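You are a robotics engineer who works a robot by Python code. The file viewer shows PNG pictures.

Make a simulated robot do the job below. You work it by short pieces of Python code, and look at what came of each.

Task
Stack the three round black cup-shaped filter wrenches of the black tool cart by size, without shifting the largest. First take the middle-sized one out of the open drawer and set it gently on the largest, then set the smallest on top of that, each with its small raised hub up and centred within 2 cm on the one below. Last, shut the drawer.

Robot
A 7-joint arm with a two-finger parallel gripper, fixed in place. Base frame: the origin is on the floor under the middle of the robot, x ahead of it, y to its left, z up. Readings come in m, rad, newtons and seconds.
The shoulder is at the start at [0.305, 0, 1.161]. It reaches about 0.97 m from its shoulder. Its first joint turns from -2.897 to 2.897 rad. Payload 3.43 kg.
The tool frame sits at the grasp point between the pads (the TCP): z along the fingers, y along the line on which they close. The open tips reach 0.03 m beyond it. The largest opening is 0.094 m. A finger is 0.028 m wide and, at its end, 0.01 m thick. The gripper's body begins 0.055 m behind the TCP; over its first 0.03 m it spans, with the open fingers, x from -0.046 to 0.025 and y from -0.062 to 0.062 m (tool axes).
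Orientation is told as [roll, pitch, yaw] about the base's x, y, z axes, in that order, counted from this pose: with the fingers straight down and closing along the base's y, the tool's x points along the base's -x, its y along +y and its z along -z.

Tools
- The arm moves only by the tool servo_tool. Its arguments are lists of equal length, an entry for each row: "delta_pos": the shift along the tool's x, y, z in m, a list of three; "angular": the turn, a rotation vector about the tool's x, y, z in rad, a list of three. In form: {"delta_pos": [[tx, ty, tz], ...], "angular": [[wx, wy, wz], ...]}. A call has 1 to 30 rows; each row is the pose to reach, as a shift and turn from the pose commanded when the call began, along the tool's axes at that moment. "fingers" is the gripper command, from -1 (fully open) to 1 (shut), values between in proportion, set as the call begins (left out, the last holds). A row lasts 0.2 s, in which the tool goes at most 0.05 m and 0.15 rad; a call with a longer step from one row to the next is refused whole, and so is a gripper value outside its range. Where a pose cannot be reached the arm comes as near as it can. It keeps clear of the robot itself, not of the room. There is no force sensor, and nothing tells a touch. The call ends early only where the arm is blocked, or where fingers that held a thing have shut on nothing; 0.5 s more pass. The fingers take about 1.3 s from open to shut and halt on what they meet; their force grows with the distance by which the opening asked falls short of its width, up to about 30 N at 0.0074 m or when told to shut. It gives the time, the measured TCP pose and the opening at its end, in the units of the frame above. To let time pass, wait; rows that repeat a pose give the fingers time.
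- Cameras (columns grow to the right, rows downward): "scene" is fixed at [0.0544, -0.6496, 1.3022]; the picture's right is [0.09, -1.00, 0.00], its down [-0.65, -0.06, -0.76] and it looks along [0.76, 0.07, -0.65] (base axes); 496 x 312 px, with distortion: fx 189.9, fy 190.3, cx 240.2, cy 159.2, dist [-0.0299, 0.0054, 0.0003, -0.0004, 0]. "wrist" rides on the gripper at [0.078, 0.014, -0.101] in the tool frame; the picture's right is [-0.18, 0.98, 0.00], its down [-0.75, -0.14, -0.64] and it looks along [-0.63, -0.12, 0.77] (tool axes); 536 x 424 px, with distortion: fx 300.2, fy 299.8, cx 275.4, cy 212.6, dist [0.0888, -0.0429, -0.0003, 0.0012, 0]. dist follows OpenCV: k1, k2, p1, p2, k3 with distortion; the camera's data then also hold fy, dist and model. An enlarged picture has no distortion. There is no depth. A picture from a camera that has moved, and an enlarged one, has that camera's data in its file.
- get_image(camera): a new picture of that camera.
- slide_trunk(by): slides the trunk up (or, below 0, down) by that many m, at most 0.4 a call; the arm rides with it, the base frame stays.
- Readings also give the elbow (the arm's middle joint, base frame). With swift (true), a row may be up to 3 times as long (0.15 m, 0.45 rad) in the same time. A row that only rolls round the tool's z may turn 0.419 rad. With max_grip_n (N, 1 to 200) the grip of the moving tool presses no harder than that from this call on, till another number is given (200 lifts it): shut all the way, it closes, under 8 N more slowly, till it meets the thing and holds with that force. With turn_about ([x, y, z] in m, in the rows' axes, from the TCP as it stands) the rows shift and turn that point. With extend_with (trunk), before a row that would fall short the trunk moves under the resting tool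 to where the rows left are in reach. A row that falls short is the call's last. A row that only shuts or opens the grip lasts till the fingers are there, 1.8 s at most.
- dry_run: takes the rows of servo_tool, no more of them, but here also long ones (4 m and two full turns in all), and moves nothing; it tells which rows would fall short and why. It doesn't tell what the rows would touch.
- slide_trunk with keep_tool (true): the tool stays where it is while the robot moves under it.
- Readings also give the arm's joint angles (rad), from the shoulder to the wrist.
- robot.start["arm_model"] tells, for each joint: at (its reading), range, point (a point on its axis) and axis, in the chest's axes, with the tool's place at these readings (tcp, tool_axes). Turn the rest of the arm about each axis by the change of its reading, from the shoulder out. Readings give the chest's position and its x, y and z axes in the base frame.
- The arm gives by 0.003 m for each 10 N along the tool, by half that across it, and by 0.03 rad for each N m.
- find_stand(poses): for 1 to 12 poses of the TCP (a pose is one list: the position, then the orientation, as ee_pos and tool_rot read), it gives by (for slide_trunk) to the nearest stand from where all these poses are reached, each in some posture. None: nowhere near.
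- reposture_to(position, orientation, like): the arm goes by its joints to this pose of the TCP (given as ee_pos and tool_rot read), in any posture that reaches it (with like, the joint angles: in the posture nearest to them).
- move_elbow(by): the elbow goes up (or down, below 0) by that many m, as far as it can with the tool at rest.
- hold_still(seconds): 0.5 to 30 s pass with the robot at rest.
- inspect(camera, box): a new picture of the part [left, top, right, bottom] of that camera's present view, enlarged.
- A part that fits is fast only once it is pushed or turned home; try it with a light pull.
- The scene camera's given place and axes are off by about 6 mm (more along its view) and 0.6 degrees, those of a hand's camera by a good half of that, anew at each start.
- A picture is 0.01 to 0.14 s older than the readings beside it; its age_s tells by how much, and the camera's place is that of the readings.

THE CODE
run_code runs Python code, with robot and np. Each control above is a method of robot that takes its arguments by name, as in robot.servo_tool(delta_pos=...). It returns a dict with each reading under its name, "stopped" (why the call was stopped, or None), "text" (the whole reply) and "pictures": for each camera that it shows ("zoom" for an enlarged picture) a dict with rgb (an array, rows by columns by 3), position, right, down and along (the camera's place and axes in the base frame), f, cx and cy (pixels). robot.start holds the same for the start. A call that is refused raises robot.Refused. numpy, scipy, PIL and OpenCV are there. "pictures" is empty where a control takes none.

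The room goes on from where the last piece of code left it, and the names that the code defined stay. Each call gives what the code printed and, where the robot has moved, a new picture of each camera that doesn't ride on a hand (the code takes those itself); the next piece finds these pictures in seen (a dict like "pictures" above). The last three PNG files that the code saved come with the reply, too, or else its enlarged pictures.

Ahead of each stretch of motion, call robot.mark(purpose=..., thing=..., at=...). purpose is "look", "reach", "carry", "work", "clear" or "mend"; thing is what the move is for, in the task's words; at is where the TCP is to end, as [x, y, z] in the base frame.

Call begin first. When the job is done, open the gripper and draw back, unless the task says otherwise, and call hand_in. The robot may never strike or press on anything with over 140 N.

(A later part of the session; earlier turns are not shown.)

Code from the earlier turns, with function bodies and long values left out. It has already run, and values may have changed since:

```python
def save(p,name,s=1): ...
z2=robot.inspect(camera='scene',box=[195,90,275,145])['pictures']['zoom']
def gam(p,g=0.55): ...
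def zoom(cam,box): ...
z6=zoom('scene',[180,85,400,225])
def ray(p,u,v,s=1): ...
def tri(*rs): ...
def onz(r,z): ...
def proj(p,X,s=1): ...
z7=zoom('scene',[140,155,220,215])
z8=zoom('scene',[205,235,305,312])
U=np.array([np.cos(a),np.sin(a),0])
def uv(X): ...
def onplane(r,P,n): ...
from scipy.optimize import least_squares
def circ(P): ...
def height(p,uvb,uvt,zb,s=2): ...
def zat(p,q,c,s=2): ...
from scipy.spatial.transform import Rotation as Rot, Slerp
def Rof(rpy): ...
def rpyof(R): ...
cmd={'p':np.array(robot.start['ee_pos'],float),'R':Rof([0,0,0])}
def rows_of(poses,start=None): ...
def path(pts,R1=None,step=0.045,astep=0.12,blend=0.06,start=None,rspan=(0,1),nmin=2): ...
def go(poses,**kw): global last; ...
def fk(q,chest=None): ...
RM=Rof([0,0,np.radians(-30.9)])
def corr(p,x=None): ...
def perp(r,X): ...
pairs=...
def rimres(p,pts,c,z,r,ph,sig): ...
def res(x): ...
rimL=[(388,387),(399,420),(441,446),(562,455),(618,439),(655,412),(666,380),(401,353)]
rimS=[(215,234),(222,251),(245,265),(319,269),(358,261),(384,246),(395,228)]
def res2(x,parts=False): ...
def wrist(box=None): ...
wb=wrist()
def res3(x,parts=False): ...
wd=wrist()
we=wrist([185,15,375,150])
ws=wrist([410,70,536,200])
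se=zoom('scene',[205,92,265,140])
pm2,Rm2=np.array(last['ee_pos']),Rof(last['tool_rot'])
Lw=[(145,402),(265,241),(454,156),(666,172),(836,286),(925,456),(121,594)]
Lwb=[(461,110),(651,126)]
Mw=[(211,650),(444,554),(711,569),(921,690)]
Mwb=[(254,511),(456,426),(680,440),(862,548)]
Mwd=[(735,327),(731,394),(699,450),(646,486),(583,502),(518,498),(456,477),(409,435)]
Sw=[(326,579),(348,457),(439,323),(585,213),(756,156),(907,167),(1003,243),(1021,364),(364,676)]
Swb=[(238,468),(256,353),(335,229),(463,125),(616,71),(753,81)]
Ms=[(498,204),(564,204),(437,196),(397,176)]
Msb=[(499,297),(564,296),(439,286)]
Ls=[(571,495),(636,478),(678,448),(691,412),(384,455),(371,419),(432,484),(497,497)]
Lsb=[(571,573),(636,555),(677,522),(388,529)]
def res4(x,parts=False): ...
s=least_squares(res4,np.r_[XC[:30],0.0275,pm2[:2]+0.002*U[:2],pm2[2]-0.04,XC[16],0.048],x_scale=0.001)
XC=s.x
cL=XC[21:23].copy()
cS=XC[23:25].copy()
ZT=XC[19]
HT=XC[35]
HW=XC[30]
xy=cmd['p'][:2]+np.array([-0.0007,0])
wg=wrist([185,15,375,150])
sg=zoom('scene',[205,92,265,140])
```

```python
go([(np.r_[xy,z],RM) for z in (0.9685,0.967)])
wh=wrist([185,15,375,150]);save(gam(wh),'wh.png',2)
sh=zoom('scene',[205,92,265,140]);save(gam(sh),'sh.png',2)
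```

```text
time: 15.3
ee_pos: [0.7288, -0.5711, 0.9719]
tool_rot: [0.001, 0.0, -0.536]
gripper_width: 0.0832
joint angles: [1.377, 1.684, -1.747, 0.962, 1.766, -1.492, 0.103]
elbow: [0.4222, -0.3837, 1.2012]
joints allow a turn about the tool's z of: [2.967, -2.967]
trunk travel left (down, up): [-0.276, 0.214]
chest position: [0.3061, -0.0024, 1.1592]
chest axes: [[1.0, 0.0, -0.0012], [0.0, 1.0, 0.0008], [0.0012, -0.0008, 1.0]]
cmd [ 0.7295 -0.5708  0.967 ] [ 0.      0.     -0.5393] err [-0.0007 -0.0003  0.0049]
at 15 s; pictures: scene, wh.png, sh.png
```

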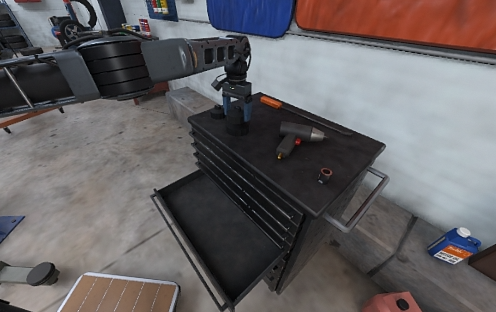

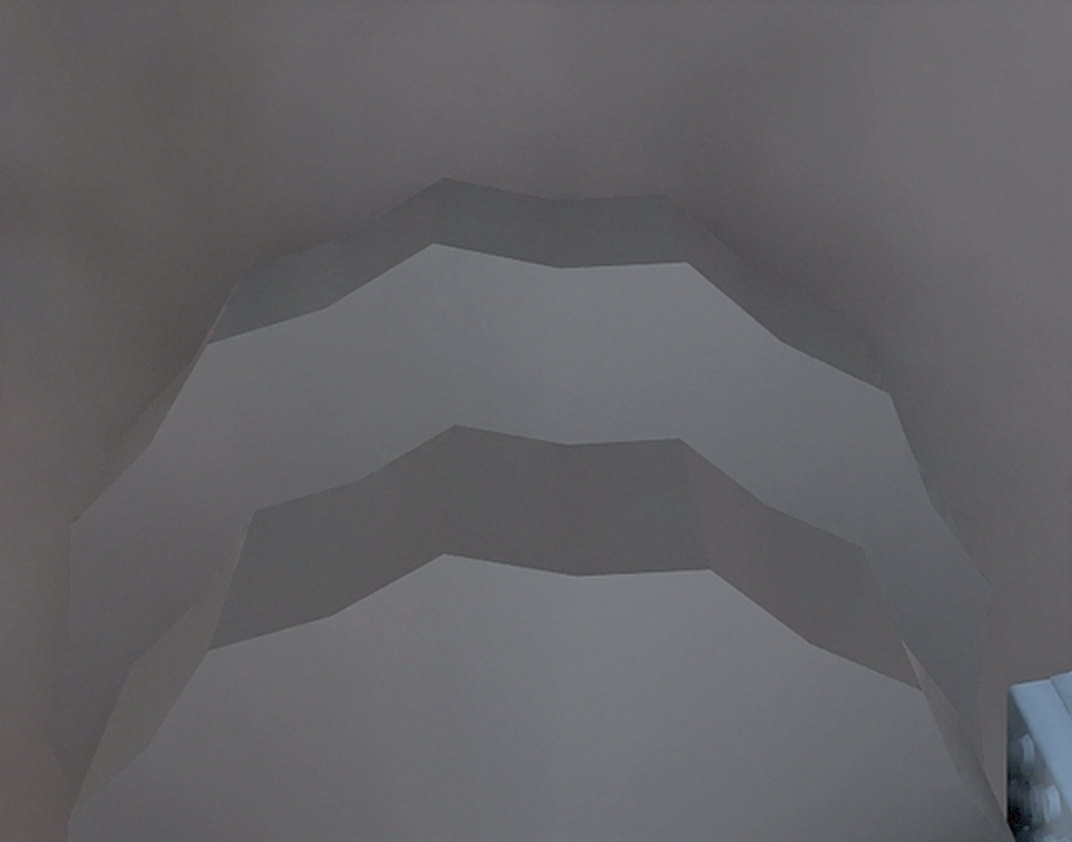

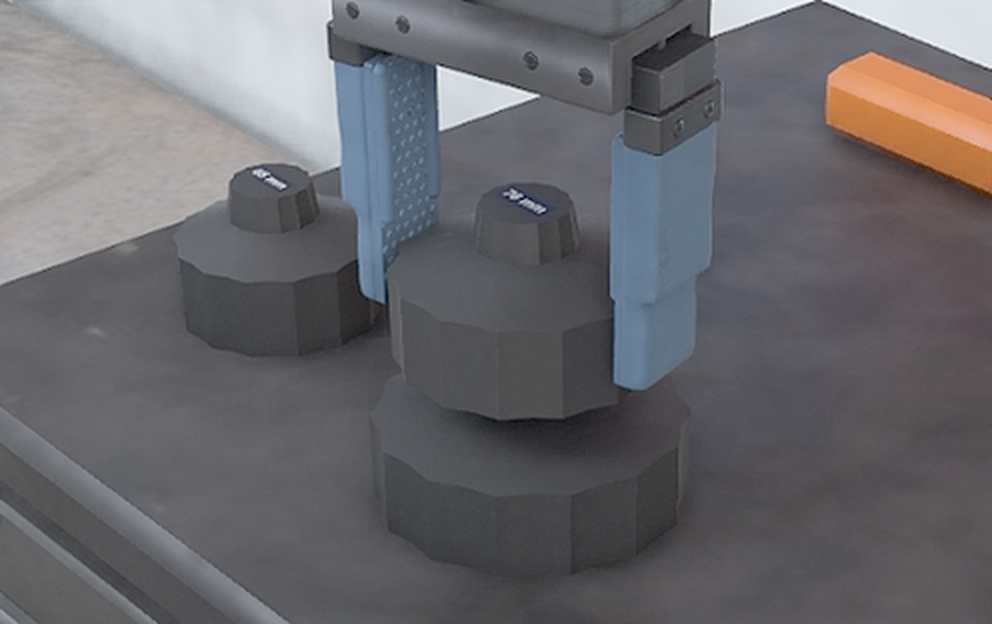

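```python
robot.mark(purpose='clear',thing='middle-sized filter wrench',at=[*map(float,xy),1.03])
xy2=np.array([0.7290,-0.5710])
go([(np.r_[xy2,0.971],RM)]*2,fingers=-1)
wi=wrist();save(gam(wi),'wi.png',2)
print(last['gripper_width'])
pl=path([[*xy2,1.045],[*cS,1.025],[*cS,0.975]],blend=0.035,step=0.025)
for p,R in pl: print(p)
print(robot.dry_run(**rows_of(pl))['text'])
if last['gripper_width']>0.093 and 'every row' in robot.dry_run(**rows_of(pl))['text']:
    robot.mark(purpose='reach',thing='smallest filter wrench',at=[*map(float,cS),0.923])
    go(pl)
    wj=wrist([170,50,400,240]);save(gam(wj),'wj.png',2)
    sj=zoom('scene',[200,85,265,140]);save(gam(sj),'sj.png',2)
```

```text
time: 16.1
ee_pos: [0.7278, -0.5715, 0.9707]
tool_rot: [0.001, 0.0, -0.536]
gripper_width: 0.094
joint angles: [1.379, 1.682, -1.747, 0.963, 1.765, -1.492, 0.103]
elbow: [0.4186, -0.3827, 1.1963]
joints allow a turn about the tool's z of: [2.967, -2.967]
trunk travel left (down, up): [-0.276, 0.214]
chest position: [0.3063, -0.0027, 1.1588]
chest axes: [[1.0, 0.0, -0.0014], [0.0, 1.0, 0.001], [0.0014, -0.001, 1.0]]
cmd [ 0.729 -0.571  0.971] [ 0.      0.     -0.5393] err [-0.0012 -0.0005 -0.0003]
0.094
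[ 0.729  -0.571   0.9757]
[ 0.729  -0.571   0.9898]
[ 0.7291 -0.5709  1.0134]
[ 0.7353 -0.5656  1.0348]
[ 0.7521 -0.5512  1.0408]
[ 0.7698 -0.536   1.0378]
[ 0.7876 -0.5208  1.0346]
[ 0.8053 -0.5056  1.0315]
[ 0.8229 -0.4905  1.0278]
[ 0.8381 -0.4775  1.0162]
[ 0.842  -0.4741  0.9938]
[ 0.842  -0.4741  0.9797]
[ 0.842  -0.4741  0.975 ]
every row is in reach
time: 19.1
ee_pos: [0.8413, -0.4735, 0.9761]
tool_rot: [0.001, 0.0, -0.536]
gripper_width: 0.094
joint angles: [1.155, 1.698, -1.768, 0.934, 1.791, -1.491, 0.293]
elbow: [0.501, -0.3521, 1.2008]
joints allow a turn about the tool's z of: [2.793, -3.316]
trunk travel left (down, up): [-0.276, 0.214]
chest position: [0.3065, -0.0025, 1.1589]
chest axes: [[1.0, 0.0001, -0.0015], [-0.0001, 1.0, 0.0009], [0.0015, -0.0009, 1.0]]
cmd [ 0.842  -0.4741  0.975 ] [ 0.      0.     -0.5393] err [-0.0007  0.0006  0.0011]
at 19 s; pictures: scene, wi.png, wj.png, sj.png
```

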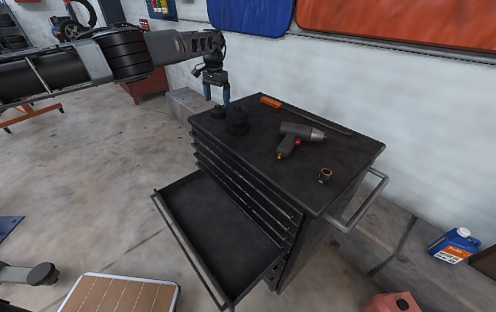

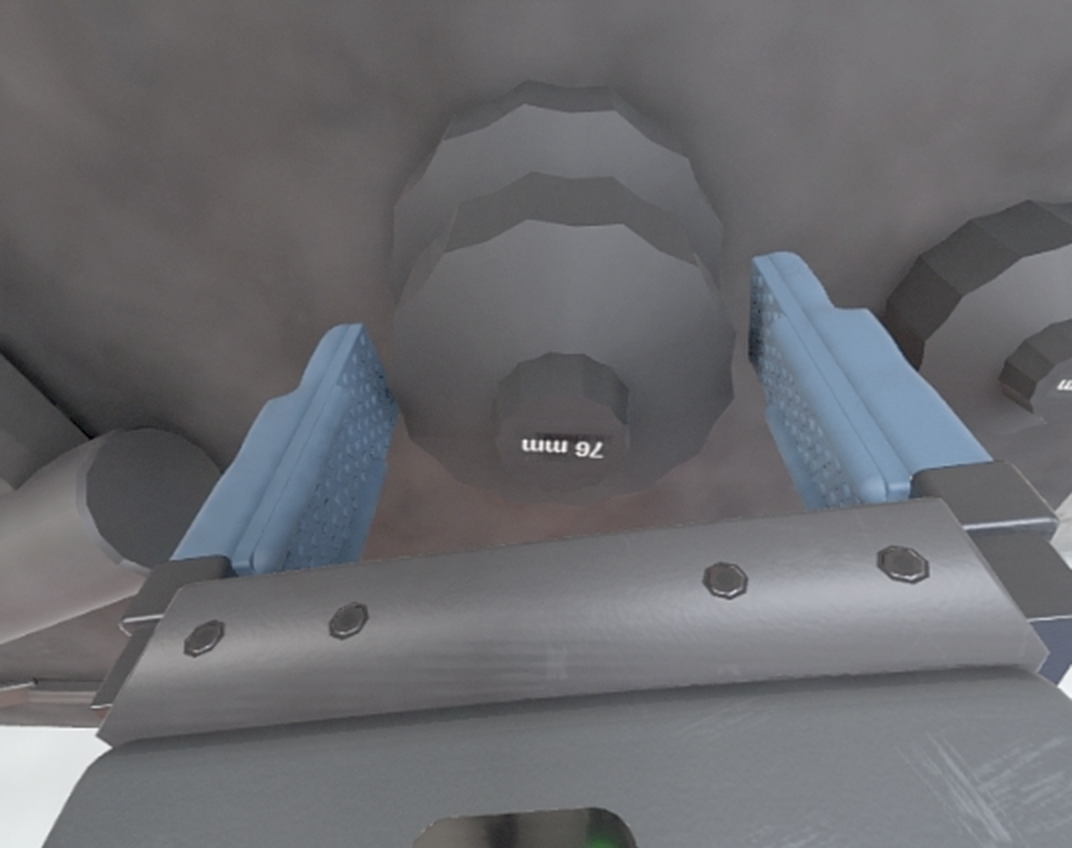

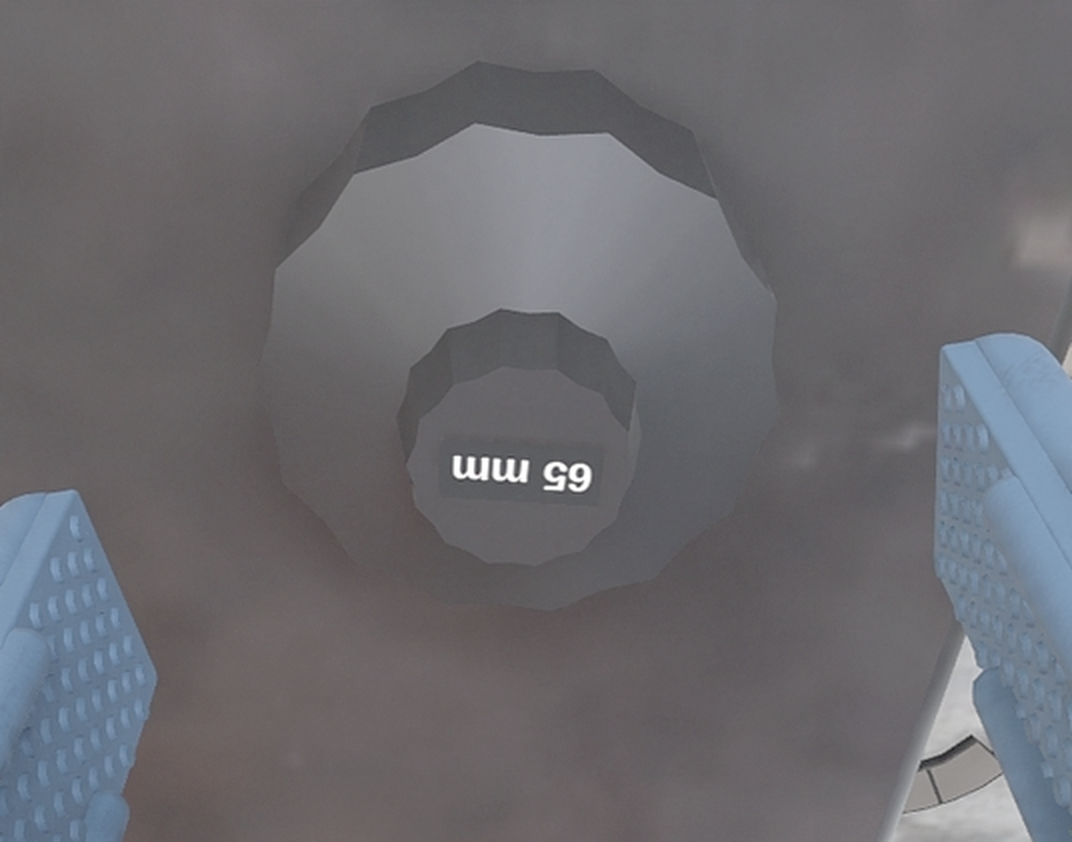

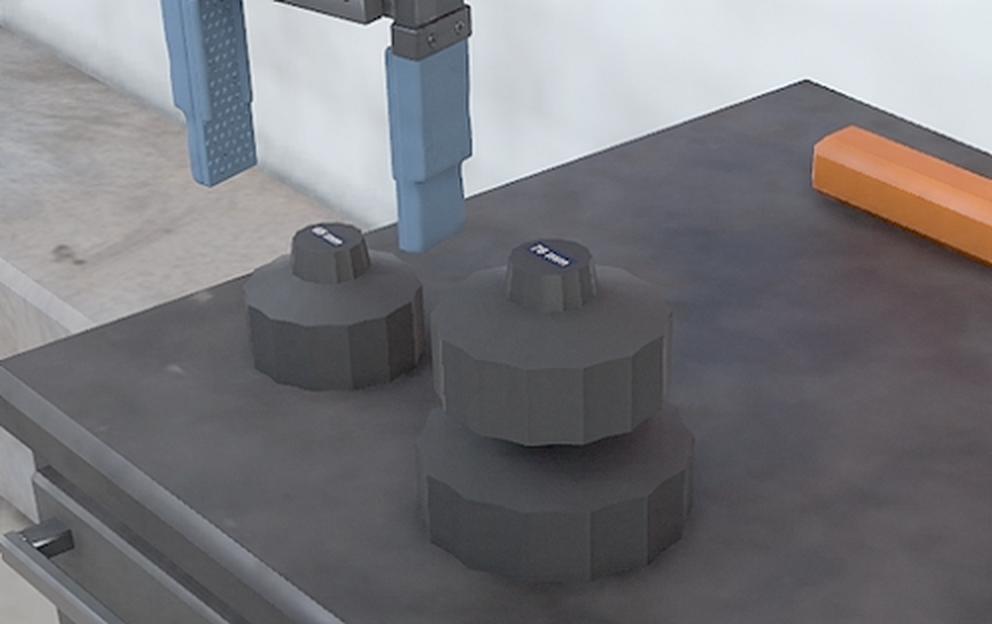

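```python
def fitcup(obs,r,x0):
    def f(x):
        o=[]
        for p,pts,h,sg in obs:o+=rimres(corr(p),pts,x[:2],x[2]+h,r,x[3],sg)
        return o
    s=least_squares(f,x0,x_scale=0.001);return s.x,s.cost
rS=XC[15]-0.0055
xs,c=fitcup([(wj,[(275,269),(354,174),(476,123),(608,133),(718,199),(776,303),(654,579),(553,610)],HW,0.0004),(wj,[(371,108),(478,61),(595,70),(692,131)],0,0.0004),(z2,rimS,HW,0.001)],rS,[*cS,ZT,XC[16]]);print(xs,c)
xm,c=fitcup([(wi,[(446,251),(527,219),(622,224),(697,266),(736,330),(732,397)],HW,0.0005),(sj,[(582,368),(633,356),(666,334),(525,368),(473,361),(441,340)],HW,0.0007),(sj,[(582,444),(632,430),(526,445),(475,435)],0,0.0007)],XC[15],[*cL,ZT+HT,XC[16]]);print(xm,c,xm[:2]-cL)
if np.linalg.norm(xs[:2]-cS)<0.004:
    gS=xs[:2]+np.array([0.0005,-0.0003])
    go(path([[*gS,0.923]],step=0.016))
    go([(cmd['p'].copy(),RM)],fingers=1)
    zgS=last['ee_pos'][2]
    wk=wrist();save(gam(wk),'wk.png',2)
```

```text
[ 0.8441 -0.4739  0.885  -0.1084] 3.0885098784678986
[ 0.7297 -0.5726  0.934  -0.1052] 10.161218533403463 [0.0002 0.0006]
time: 20.8
ee_pos: [0.8422, -0.4752, 0.9237]
tool_rot: [0.001, 0.0, -0.536]
gripper_width: 0.094
joint angles: [1.143, 1.618, -1.777, 0.915, 1.735, -1.438, 0.293]
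elbow: [0.5051, -0.3466, 1.175]
joints allow a turn about the tool's z of: [2.793, -3.316]
trunk travel left (down, up): [-0.276, 0.214]
chest position: [0.3065, -0.0025, 1.1589]
chest axes: [[1.0, 0.0, -0.0015], [0.0, 1.0, 0.0009], [0.0015, -0.0009, 1.0]]
cmd [ 0.8446 -0.4742  0.923 ] [ 0.      0.     -0.5393] err [-0.0024 -0.001   0.0007]
time: 22.2
ee_pos: [0.8419, -0.4753, 0.9237]
tool_rot: [0.002, 0.006, -0.537]
gripper_width: 0.0717
joint angles: [1.141, 1.618, -1.775, 0.911, 1.737, -1.442, 0.291]
elbow: [0.5066, -0.3485, 1.1734]
joints allow a turn about the tool's z of: [2.793, -3.316]
trunk travel left (down, up): [-0.276, 0.214]
chest position: [0.3065, -0.0025, 1.1589]
chest axes: [[1.0, 0.0, -0.0015], [0.0, 1.0, 0.0009], [0.0015, -0.0009, 1.0]]
cmd [ 0.8446 -0.4742  0.923 ] [ 0.      0.     -0.5393] err [-0.0027 -0.0011  0.0007]
at 22 s; pictures: scene, wk.png
```

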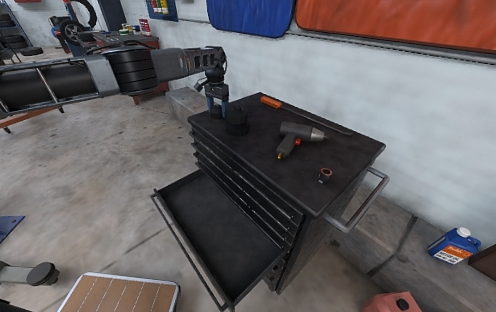

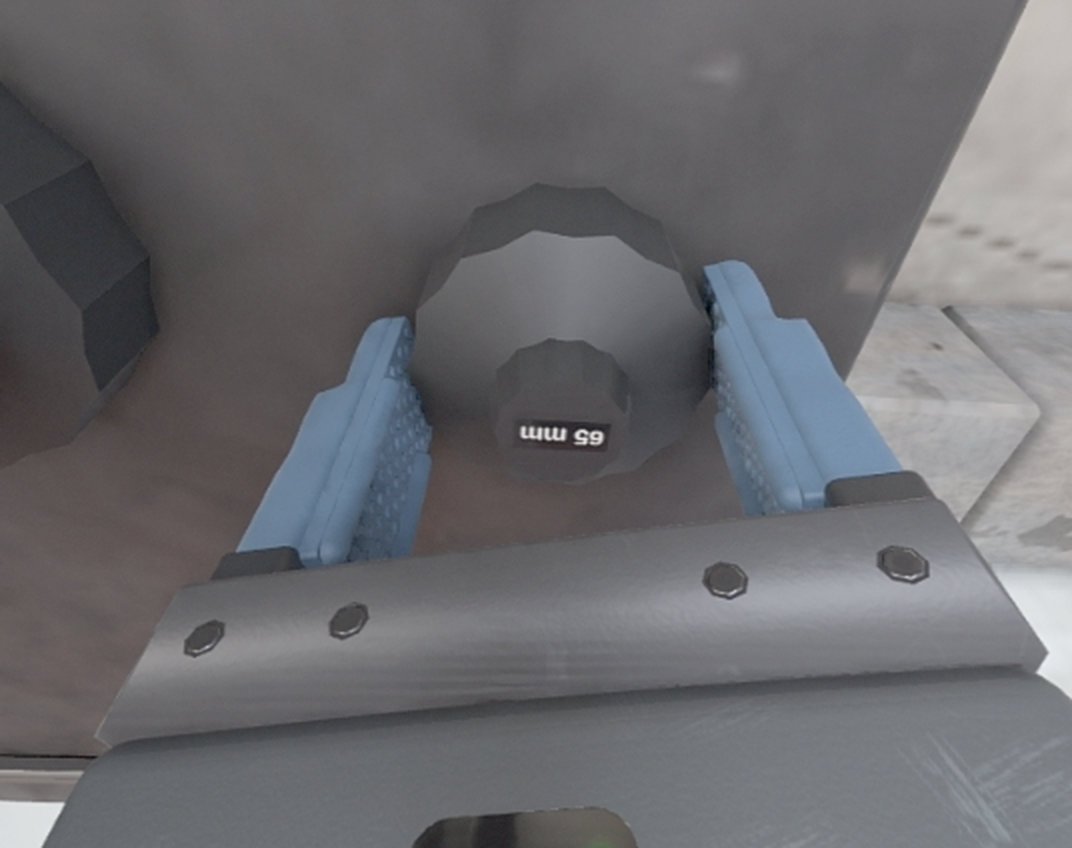

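```python
cMs=xm[:2].copy()
dirn=(cMs-gS)/np.linalg.norm(cMs-gS)
pl=path([[*gS,0.97],[*(gS+0.025*dirn),1.06],[*cMs,1.045]],blend=0.04,step=0.025)
for p,R in pl: print(p,np.linalg.norm(p[:2]-cMs))
t=robot.dry_run(**rows_of(pl))['text'];print(t)
if 'every row' in t:
    robot.mark(purpose='carry',thing='smallest filter wrench',at=[*map(float,cMs),1.02])
    go(pl)
    wl=wrist([185,15,375,160]);save(gam(wl),'wl.png',2)
    sl=zoom('scene',[205,82,265,140]);save(gam(sl),'sl.png',2)
```

```text
[ 0.8446 -0.4742  0.9278] 0.15125495469707054
[ 0.8446 -0.4742  0.9422] 0.15125495469707054
[ 0.8434 -0.4752  0.9662] 0.149751066902071
[ 0.8401 -0.4781  0.9898] 0.14532396137833253
[ 0.8355 -0.482   1.013 ] 0.13930188167014412
[ 0.8294 -0.4872  1.0356] 0.13124683699065562
[ 0.8164 -0.4984  1.0519] 0.11413346292228792
[ 0.7986 -0.5136  1.0556] 0.09067054812328261
[ 0.7804 -0.5292  1.0529] 0.06679876349214273
[ 0.7623 -0.5447  1.0501] 0.04294206224494884
[ 0.7442 -0.5602  1.0473] 0.019085360997755037
[ 0.7333 -0.5695  1.0456] 0.004771340249438696
[ 0.7297 -0.5726  1.045 ] 0.0
every row is in reach
time: 25.8
ee_pos: [0.7292, -0.5729, 1.0461]
tool_rot: [0.002, 0.006, -0.538]
gripper_width: 0.0717
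joint angles: [1.356, 1.772, -1.709, 0.904, 1.815, -1.593, 0.072]
elbow: [0.4283, -0.3775, 1.2369]
joints allow a turn about the tool's z of: [2.967, -2.967]
trunk travel left (down, up): [-0.276, 0.214]
chest position: [0.3073, -0.0012, 1.1603]
chest axes: [[1.0, -0.0001, -0.0014], [0.0001, 1.0, 0.0011], [0.0014, -0.0011, 1.0]]
cmd [ 0.7297 -0.5726  1.045 ] [ 0.      0.     -0.5393] err [-0.0005 -0.0003  0.0011]
at 26 s; pictures: scene, wl.png, sl.png
```

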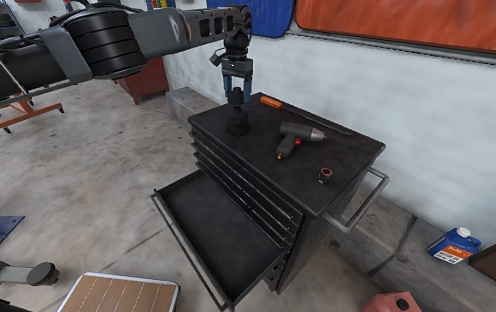

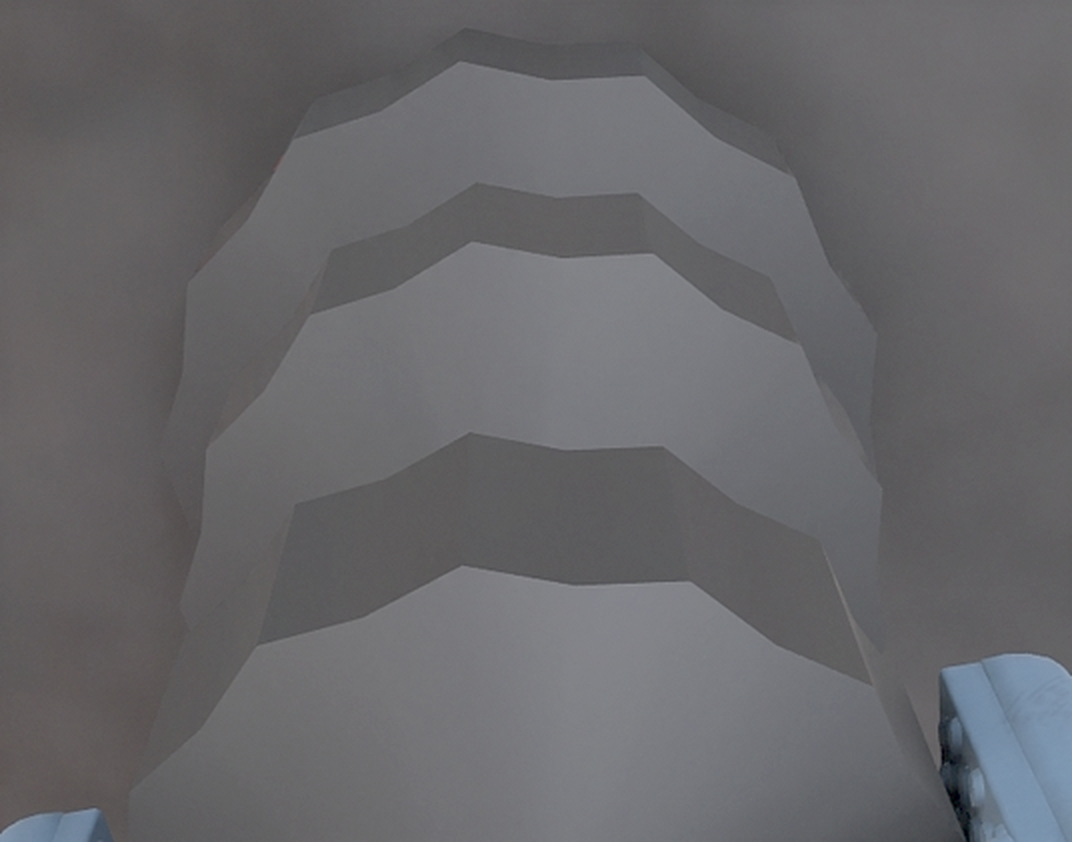

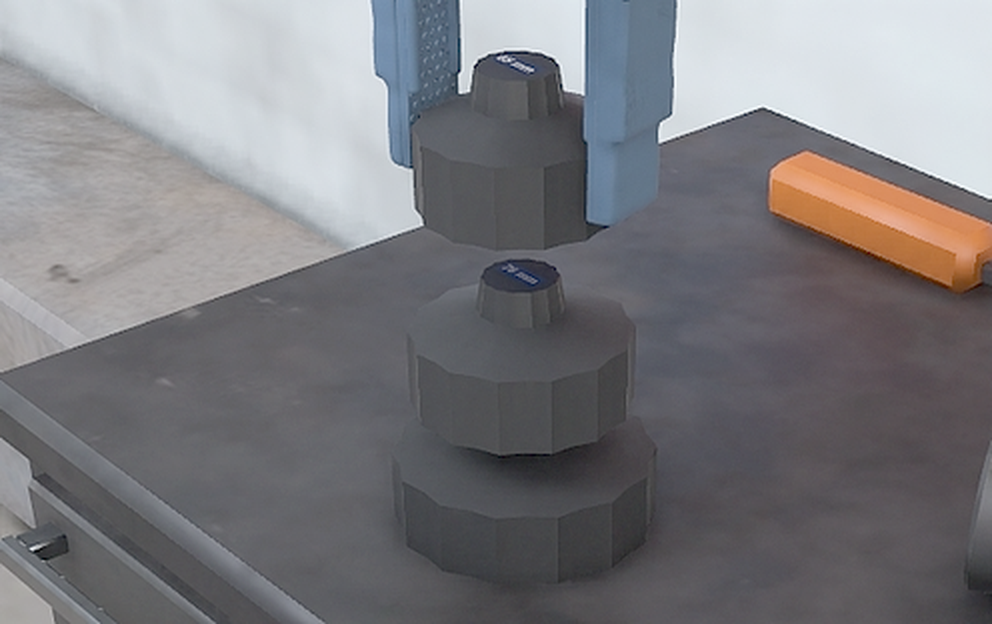

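```python
xs,c=fitcup([(wl,[(257,647),(462,565),(692,581),(873,687),(130,795)],HW,0.0004),(wl,[(295,504),(470,432),(664,446),(820,540)],0,0.0004),(sl,[(544,168),(491,167),(447,158)],HW,0.0007),(sl,[(545,249),(493,248),(448,238)],0,0.0007)],rS,[*cMs,1.007,XC[16]]);print(xs,c)
xm,c=fitcup([(wl,[(207,447),(308,316),(472,241),(653,253),(800,345),(882,489),(180,606)],HW,0.0004),(wl,[(331,250),(477,183),(638,193),(770,277)],0,0.0004),(sl,[(552,382),(598,370),(628,350),(499,382),(451,373),(419,356)],HW,0.0007),(sl,[(552,454),(598,441),(501,455)],0,0.0007)],XC[15],[*cMs,0.934,XC[16]]);print(xm,c)
xl,c=fitcup([(wl,[(188,285),(293,139),(460,61),(644,75),(795,178),(877,334)],HW,0.0004),(sl,[(557,517),(611,503),(646,478),(405,484)],HW,0.0007)],XC[15]+0.0085,[*cMs,ZT,XC[16]]);print(xl,c)
print('M-S',xm[:2]-xs[:2],'gap',xs[2]-xm[2]-HT, 'contact tcp z',last['ee_pos'][2]-(xs[2]-xm[2]-HT))
```

```text
[ 0.7306 -0.5717  1.0073 -0.1085] 5.1571750323124395
[ 0.7322 -0.5727  0.9326 -0.0981] 1.6219182945004613
[ 0.731  -0.5734  0.8844 -0.1089] 3.92596673956016
M-S [ 0.0016 -0.001 ] gap 0.026500956360813455 contact tcp z 1.0195990436391866
at 26 s; pictures: none, as the robot has not moved
```

```python
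xy=cmd['p'][:2]+np.array([0.0013,-0.001])
go([(np.r_[xy,z],RM) for z in (1.040,1.032,1.026,1.0225,1.020,1.018,1.016)])
wm=wrist([185,15,375,160]);save(gam(wm),'wm.png',2)
sm=zoom('scene',[205,82,265,140]);save(gam(sm),'sm.png',2)
```

```text
time: 27.5
ee_pos: [0.7304, -0.5732, 1.0184]
tool_rot: [0.003, 0.006, -0.537]
gripper_width: 0.0717
joint angles: [1.358, 1.747, -1.738, 0.916, 1.813, -1.552, 0.077]
elbow: [0.4267, -0.381, 1.2254]
joints allow a turn about the tool's z of: [2.967, -2.967]
trunk travel left (down, up): [-0.276, 0.214]
chest position: [0.3065, 0.0004, 1.1588]
chest axes: [[1.0, 0.0, -0.0013], [0.0, 1.0, 0.0009], [0.0013, -0.0009, 1.0]]
cmd [ 0.731  -0.5736  1.016 ] [ 0.      0.     -0.5393] err [-0.0006  0.0004  0.0024]
at 28 s; pictures: scene, wm.png, sm.png
```

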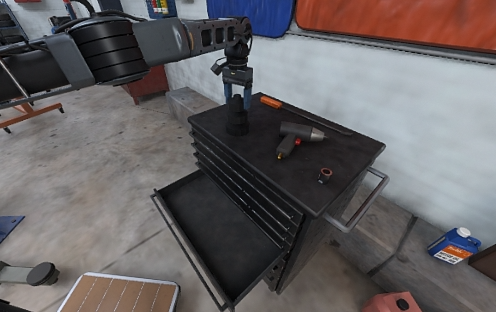

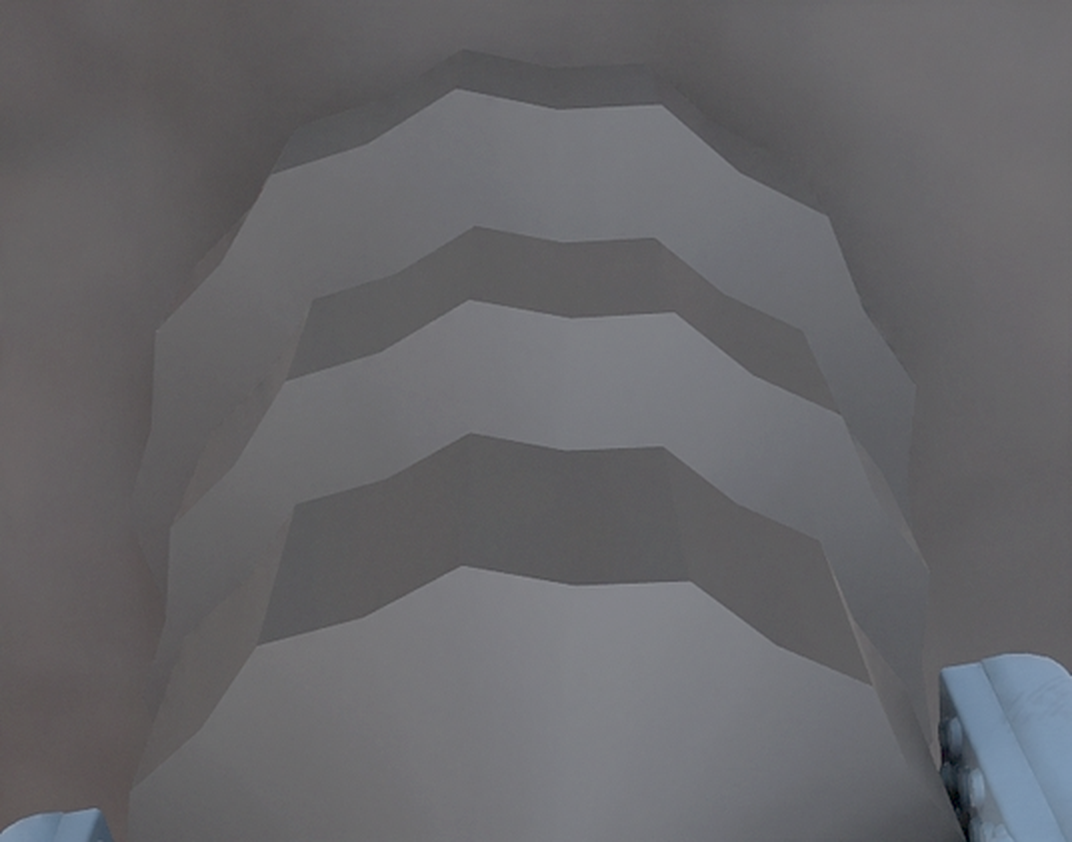

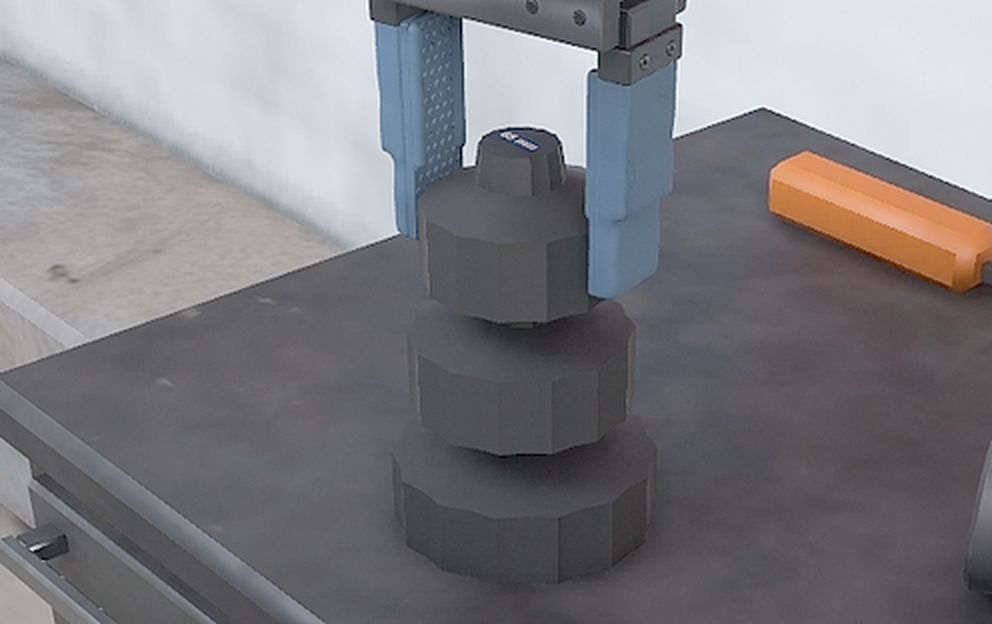

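```python
C=[onz(ray(corr(z6),*q,2),ZT) for q in [(47,146),(357,38),(913,263),(608,567)]]
for i in range(4):
    d=C[(i+1)%4]-C[i]; print(C[i],np.linalg.norm(d),np.degrees(np.arctan2(d[1],d[0])))
Hs=[tri(*[ray(corr(p),*q,2) for p,q in pr]) for pr in pairs[3:]];print(Hs)
sn=zoom('scene',[160,225,230,285]);save(gam(sn),'sn.png',2)
so=zoom('scene',[265,205,325,275]);save(gam(so),'so.png',2)
sp=zoom('scene',[143,178,183,212]);save(gam(sp),'sp.png',2)
```

```text
[ 0.8225 -0.3407  0.8853] 0.45116269941716347 -44.83080678558282
[ 1.1425 -0.6588  0.8853] 0.6608829755275334 -134.8211372755268
[ 0.6766 -1.1275  0.8853] 0.4534398817830736 135.28322708971683
[ 0.3544 -0.8085  0.8853] 0.6617889722866434 44.98177502714531
[(array([ 0.7678, -0.3485,  0.8364]), [0.002113308006977792, 0.0021133080069778458]), (array([ 0.7678, -0.3484,  0.7766]), [0.001284936554637143, 0.0012849365546369952]), (array([ 0.7681, -0.3486,  0.7165]), [0.0011625661588997851, 0.0011625661588998385]), (array([ 0.768 , -0.3487,  0.6558]), [0.0007559743638649619, 0.0007559743638648166])]
at 28 s; pictures: sn.png, so.png, sp.png
```

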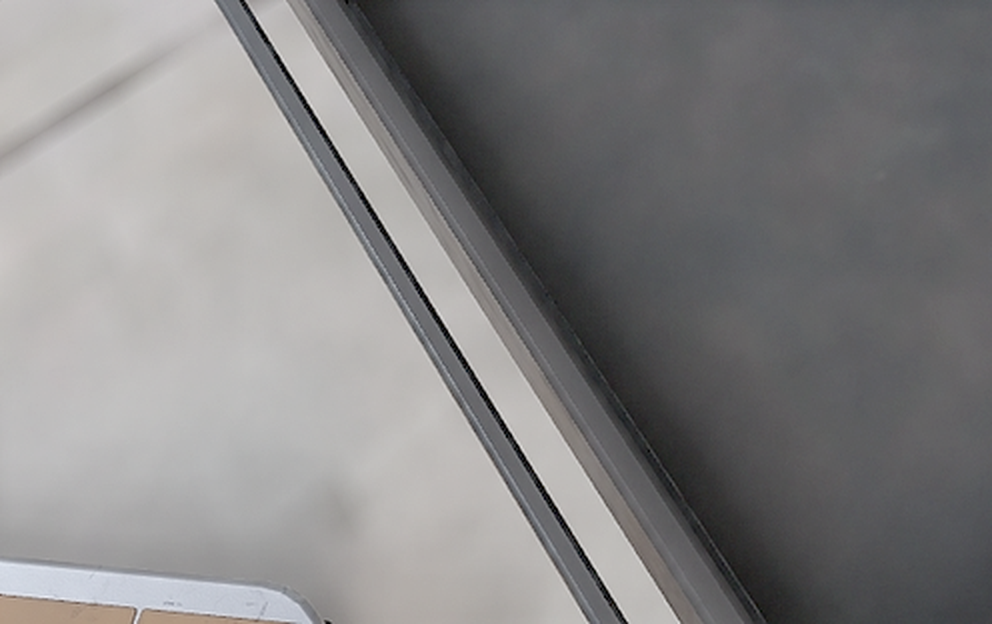

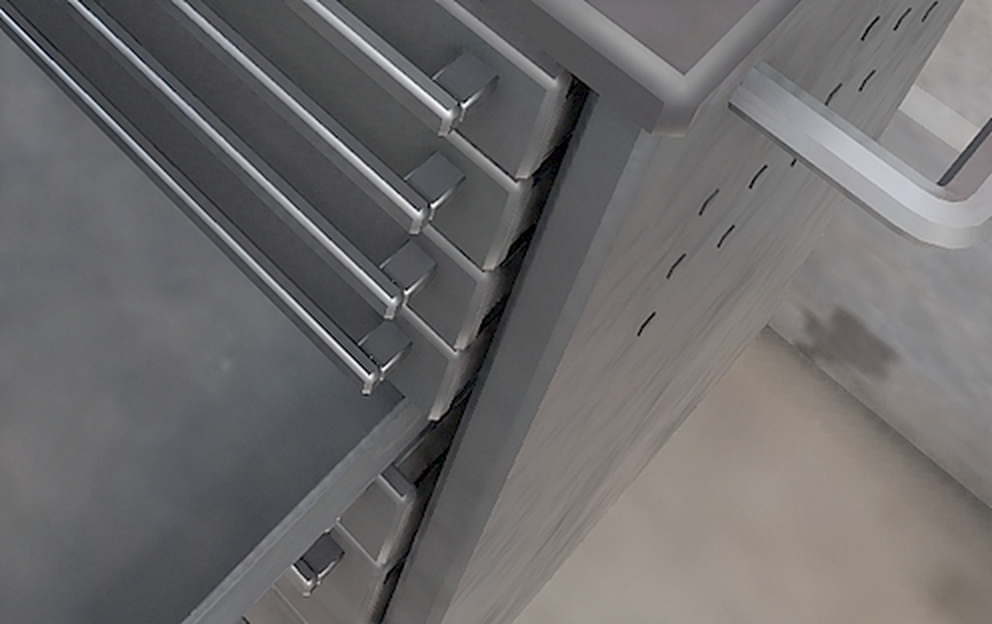

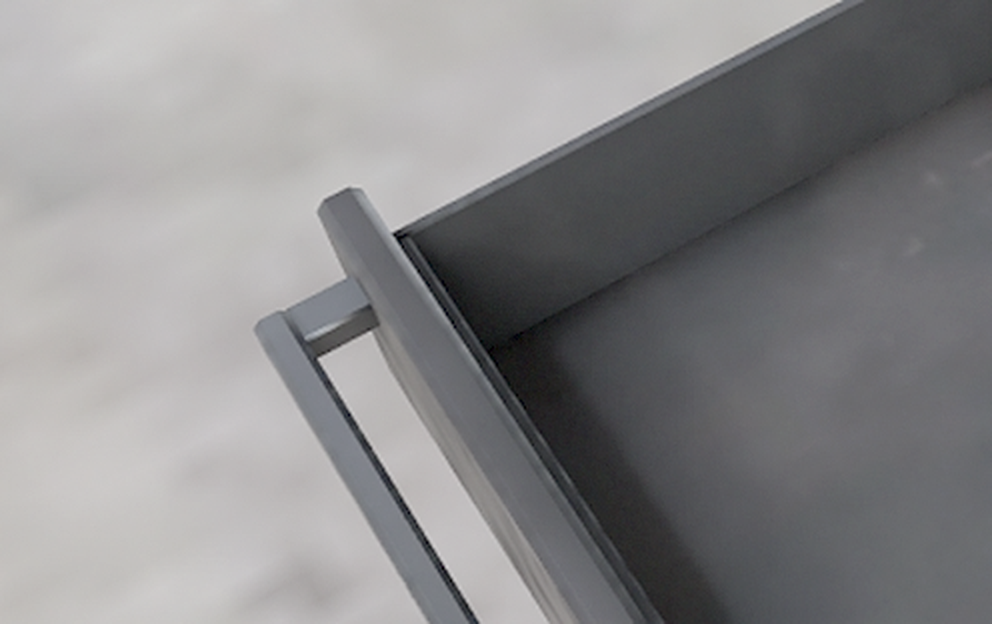

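```python
a=np.radians(-44.9); U=np.array([np.cos(a),np.sin(a),0]); V=np.array([-np.sin(a),np.cos(a),0]); O=np.array([0.8225,-0.3407,0])
def W(u,v,z): return O+u*U+v*V+np.array([0,0,z])
H4=Hs[3][0];print('h4',uv(H4),uv(onplane(ray(corr(z7),660,78,2),H4,V)))
X=onplane(ray(corr(sp),270,318,2),H4,V);print('h5',uv(X));h5z=X[2]
print('h5 edges',[uv(onz(ray(corr(sn),*q,2),h5z-0.003)) for q in [(216,0),(245,0),(586,622),(626,622)]])
print('h5 other',uv(onz(ray(corr(z8),236,612,2),h5z)))
for q,z in (((451,115),0.8364),((420,212),0.7766),((394,298),0.7165),((371,375),0.656)): print(uv(onz(ray(corr(so),*q,2),z)))
print('front from wrist', [uv(onz(ray(corr(wb),*q,2),0.606)) for q in [(0,62),(1070,145),(0,140),(1070,212)]])
def Rpush(t): return Rof([0,-np.radians(t),a])
for t in (45,55,65):
  R=Rpush(t);lead=R@np.array([-0.014,0,0.03])
  for v in (-0.25,-0.335,-0.42):
    seq=[(np.r_[xy,1.09],RM),(W(-0.08,-0.22,1.07),RM),(W(-0.28,(v-0.2)/2,0.80),Rpush(t*0.6)),(W(-0.33,v,0.59)-lead,R),(W(-0.03,v,0.59)-lead,R),(W(-0.15,v,0.66)-lead,R)]
    print(t,v,R[:,2],robot.dry_run(**rows_of(seq))['text'])
```

```text
h4 [-0.033  -0.0441  0.6558] [-0.0318 -0.0441  0.6571]
h5 [-0.2828 -0.0441  0.596 ]
h5 edges [array([-0.2866, -0.2358,  0.593 ]), array([-0.2777, -0.2434,  0.593 ]), array([-0.2874, -0.5178,  0.593 ]), array([-0.2777, -0.526 ,  0.593 ])]
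h5 other [-0.2811 -0.612   0.596 ]
[-0.032  -0.6127  0.8364]
[-0.0317 -0.6118  0.7766]
[-0.0315 -0.6114  0.7165]
[-0.0316 -0.6114  0.656 ]
front from wrist [array([-0.2576, -0.4746,  0.606 ]), array([-0.2575, -0.3426,  0.606 ]), array([-0.2486, -0.4789,  0.606 ]), array([-0.2492, -0.3374,  0.606 ])]
45 -0.25 [ 0.5009 -0.4991 -0.7071] would fall short: row 3, 4, 5 (row 3: the arm would meet the robot's body; short by 0.084 m and 0.122 rad; another posture of the arm reaches the last pose; with extend_with the robot looks for a place from which the rows are in reach)
45 -0.335 [ 0.5009 -0.4991 -0.7071] would fall short: row 3, 4, 5 (row 3: the arm would meet the robot's body; short by 0.144 m and 0.227 rad; another posture of the arm reaches the last pose; with extend_with the robot looks for a place from which the rows are in reach)
45 -0.42 [ 0.5009 -0.4991 -0.7071] would fall short: row 3, 4, 5, 6 (row 3: the arm would meet the robot's body; short by 0.174 m and 0.262 rad; another posture of the arm reaches the last pose; with extend_with the robot looks for a place from which the rows are in reach)
55 -0.25 [ 0.5802 -0.5782 -0.5736] would fall short: row 3, 4, 5 (row 3: the arm would meet the robot's body; short by 0.12 m and 0.227 rad; another posture of the arm reaches the last pose; with extend_with the robot looks for a place from which the rows are in reach)
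55 -0.335 [ 0.5802 -0.5782 -0.5736] would fall short: row 3, 4, 5, 6 (row 3: the arm would meet the robot's body; short by 0.157 m and 0.279 rad; another posture of the arm reaches the last pose; with extend_with the robot looks for a place from which the rows are in reach)
55 -0.42 [ 0.5802 -0.5782 -0.5736] would fall short: row 3, 4, 5, 6 (row 3: the arm would meet the robot's body; short by 0.184 m and 0.332 rad; another posture of the arm reaches the last pose; with extend_with the robot looks for a place from which the rows are in reach)
65 -0.25 [ 0.642  -0.6397 -0.4226] would fall short: row 3, 4, 5, 6 (row 3: the arm would meet the robot's body; short by 0.132 m and 0.279 rad; another posture of the arm reaches the last pose; with extend_with the robot looks for a place from which the rows are in reach)
65 -0.335 [ 0.642  -0.6397 -0.4226] would fall short: row 3, 4, 5, 6 (row 3: the arm would meet the robot's body; short by 0.17 m and 0.367 rad; another posture of the arm reaches the last pose; with extend_with the robot looks for a place from which the rows are in reach)
65 -0.42 [ 0.642  -0.6397 -0.4226] would fall short: row 3, 4, 5, 6 (row 3: the arm would meet the robot's body; short by 0.197 m and 0.419 rad; another posture of the arm reaches the last pose; with extend_with the robot looks for a place from which the rows are in reach)
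at 28 s; pictures: scene
```

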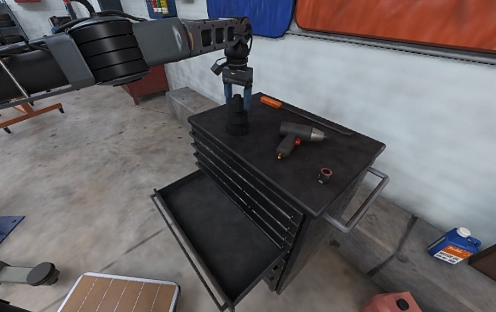

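```python
def Rp(t,yaw=a,side=0): return Rot.from_rotvec(U*np.radians(side)).as_matrix()@Rof([0,-np.radians(t),yaw])
for t in (30,40,50):
  R=Rp(t);lead=R@np.array([-0.014,0,0.03])
  for v in (-0.10,-0.16,-0.22,-0.28,-0.335):
    seq=[(np.r_[xy,1.09],RM),(W(-0.06,-0.19,1.07),RM),(W(-0.22,min(v+0.06,-0.1),0.75),Rp(t*0.5)),(W(-0.32,v,0.64)-lead,R),(W(-0.315,v,0.59)-lead,R),(W(-0.2,v,0.59)-lead,R),(W(-0.03,v,0.59)-lead,R),(W(-0.15,v,0.66)-lead,R)]
    print(t,v,robot.dry_run(**rows_of(seq))['text'][:130])
```

```text
30 -0.1 would fall short: row 4, 5, 6 (row 4: joint 3 at its end (1 is at the shoulder); short by 0.015 m and 0.017 rad; another posture o
30 -0.16 would fall short: row 4, 5, 6 (row 4: the arm would meet the robot's body; short by 0.028 m and 0.035 rad; another posture of the 
30 -0.22 would fall short: row 4, 5, 6 (row 4: the arm would meet the robot's body; short by 0.073 m and 0.122 rad; another posture of the 
30 -0.28 would fall short: row 4, 5, 6 (row 4: the arm would meet the robot's body; short by 0.135 m and 0.209 rad; another posture of the 
30 -0.335 would fall short: row 4, 5, 6 (row 4: the arm would meet the robot's body; short by 0.167 m and 0.262 rad; another posture of the 
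40 -0.1 would fall short: row 4, 5, 6 (row 4: joint 3 at its end (1 is at the shoulder); short by 0.043 m and 0.087 rad; another posture o
40 -0.16 would fall short: row 4, 5, 6 (row 4: the arm would meet the robot's body; short by 0.054 m and 0.105 rad; another posture of the 
40 -0.22 would fall short: row 4, 5, 6 (row 4: the arm would meet the robot's body; short by 0.086 m and 0.175 rad; another posture of the 
40 -0.28 would fall short: row 4, 5, 6 (row 4: the arm would meet the robot's body; short by 0.157 m and 0.314 rad; another posture of the 
40 -0.335 would fall short: row 3, 4, 5, 6 (row 3: the arm would meet the robot's body; short by 0.046 m and 0.052 rad; another posture of t
50 -0.1 would fall short: row 4, 5, 6 (row 4: the arm would meet the robot's body; short by 0.066 m and 0.175 rad; another posture of the 
50 -0.16 would fall short: row 4, 5, 6 (row 4: the arm would meet the robot's body; short by 0.078 m and 0.192 rad; another posture of the 
50 -0.22 would fall short: row 4, 5, 6, 7 (row 4: the arm would meet the robot's body; short by 0.129 m and 0.332 rad; another posture of t
50 -0.28 would fall short: row 4, 5, 6, 7 (row 4: the arm would meet the robot's body; short by 0.177 m and 0.436 rad; another posture of t
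50 -0.335 would fall short: row 3, 4, 5, 6, 7, 8 (row 3: the arm would meet the robot's body; short by 0.069 m and 0.105 rad; another postur
at 28 s; pictures: scene
```

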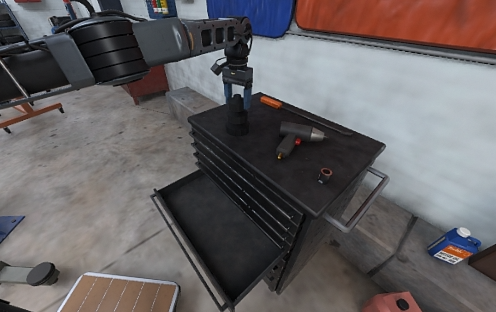

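```python
LE=np.array([-0.014,0,0.03])
def PP(u,v,z,t,side=0): R=Rp(t,side=side);return (W(u,v,z)-R@LE,R)
for t0 in (0,10,20):
  for v in (-0.12,-0.18,-0.24,-0.29,-0.33):
    seq=[(np.r_[xy,1.09],RM),(W(-0.06,-0.21,1.07),RM),PP(-0.24,v,0.72,t0),PP(-0.31,v,0.63,t0),PP(-0.305,v,0.588,t0)]+[PP(-0.287+0.25*f,v,0.588,t0+(38-t0)*f) for f in (0,.25,.5,.75,1)]+[PP(-0.13,v,0.68,25)]
    print(t0,v,robot.dry_run(**rows_of(seq))['text'][:130])
```

```text
0 -0.12 every row is in reach
0 -0.18 every row is in reach
0 -0.24 every row is in reach
0 -0.29 every row is in reach
0 -0.33 every row is in reach
10 -0.12 every row is in reach
10 -0.18 every row is in reach
10 -0.24 every row is in reach
10 -0.29 would fall short: row 5 (row 5: the arm would meet the robot's body; short by 0.042 m and 0.0 rad; another posture of the arm reac
10 -0.33 would fall short: row 3, 4, 5, 6 (row 3: the arm would meet the robot's body; short by 0.121 m and 0.087 rad; another posture of t
20 -0.12 every row is in reach
20 -0.18 would fall short: row 5 (row 5: the arm would meet the robot's body; short by 0.034 m and 0.0 rad; another posture of the arm reac
20 -0.24 would fall short: row 3, 4, 5, 6 (row 3: the arm would meet the robot's body; short by 0.024 m and 0.035 rad; another posture of t
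20 -0.29 would fall short: row 3, 4, 5, 6, 7 (row 3: the arm would meet the robot's body; short by 0.111 m and 0.122 rad; another posture o
20 -0.33 would fall short: row 3, 4, 5, 6, 7 (row 3: the arm would meet the robot's body; short by 0.155 m and 0.157 rad; another posture o
at 28 s; pictures: scene
```

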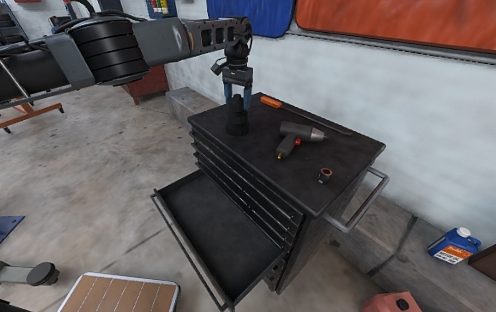

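```python
robot.mark(purpose='clear',thing='smallest filter wrench',at=(cmd['p']+0.12*RM[:,0]+[0,0,0.045]).tolist())
go([(cmd['p'].copy(),RM)],fingers=-1)
vp=-0.25
Dp,Rd=PP(-0.305,vp,0.585,0)
pl=path([cmd['p']+0.12*RM[:,0]+[0,0,0.045],W(-0.17,vp,0.95),W(-0.322,vp,0.70),Dp],Rd,blend=0.07,step=0.035,rspan=(0.25,0.85))
for p,R in pl: print(uv(p))
t=robot.dry_run(**rows_of(pl))['text'];print(t,len(pl))
wn=wrist();save(gam(wn),'wn.png',2)
if 'every row' in t and last['gripper_width']>0.093:
    robot.mark(purpose='reach',thing='drawer',at=Dp.tolist())
    go(pl)
    wo=wrist();save(gam(wo),'wo.png',2)
    sq=zoom('scene',[205,82,265,140]);save(gam(sq),'sq.png',2)
```

```text
time: 28.3
ee_pos: [0.7299, -0.5737, 1.0154]
tool_rot: [0.001, 0.009, -0.537]
gripper_width: 0.0936
joint angles: [1.358, 1.744, -1.738, 0.916, 1.812, -1.55, 0.077]
elbow: [0.4267, -0.3799, 1.2232]
joints allow a turn about the tool's z of: [2.967, -2.967]
trunk travel left (down, up): [-0.276, 0.214]
chest position: [0.3066, 0.0002, 1.1586]
chest axes: [[1.0, 0.0, -0.0014], [0.0, 1.0, 0.001], [0.0014, -0.001, 1.0]]
cmd [ 0.731  -0.5736  1.016 ] [ 0.      0.     -0.5393] err [-0.0011 -0.0001 -0.0006]
[ 0.0933 -0.2311  1.0184]
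[ 0.0744 -0.2358  1.0257]
[ 0.0429 -0.2437  1.0379]
[ 0.0101 -0.2506  1.046 ]
[-0.024  -0.2548  1.0436]
[-0.0562 -0.256   1.031 ]
[-0.0849 -0.2548  1.0117]
[-0.1129 -0.2532  0.9914]
[-0.1399 -0.2518  0.9698]
[-0.1647 -0.2508  0.9456]
[-0.1868 -0.2502  0.919 ]
[-0.2063 -0.25    0.8903]
[-0.2243 -0.25    0.8607]
[-0.2423 -0.25    0.8311]
[-0.2603 -0.25    0.8015]
[-0.2783 -0.25    0.772 ]
[-0.2958 -0.25    0.7421]
[-0.3102 -0.25    0.7106]
[-0.3193 -0.25    0.6773]
[-0.32   -0.25    0.6427]
[-0.3192 -0.25    0.6219]
[-0.319 -0.25   0.615]
every row is in reach 22
time: 33.8
ee_pos: [0.4176, -0.2935, 0.6153]
tool_rot: [0.0, 0.0, -0.786]
gripper_width: 0.0936
joint angles: [2.093, 1.335, -2.433, 2.056, 0.853, -0.993, 1.079]
elbow: [0.1338, -0.347, 1.0359]
joints allow a turn about the tool's z of: [0.0, -4.189]
trunk travel left (down, up): [-0.276, 0.214]
chest position: [0.3061, 0.0006, 1.159]
chest axes: [[1.0, 0.0, -0.001], [0.0, 1.0, 0.0007], [0.001, -0.0007, 1.0]]
cmd [ 0.4201 -0.2926  0.615 ] [ 0.      0.     -0.7837] err [-0.0025 -0.0009  0.0003]
at 34 s; pictures: scene, wn.png, wo.png, sq.png
```

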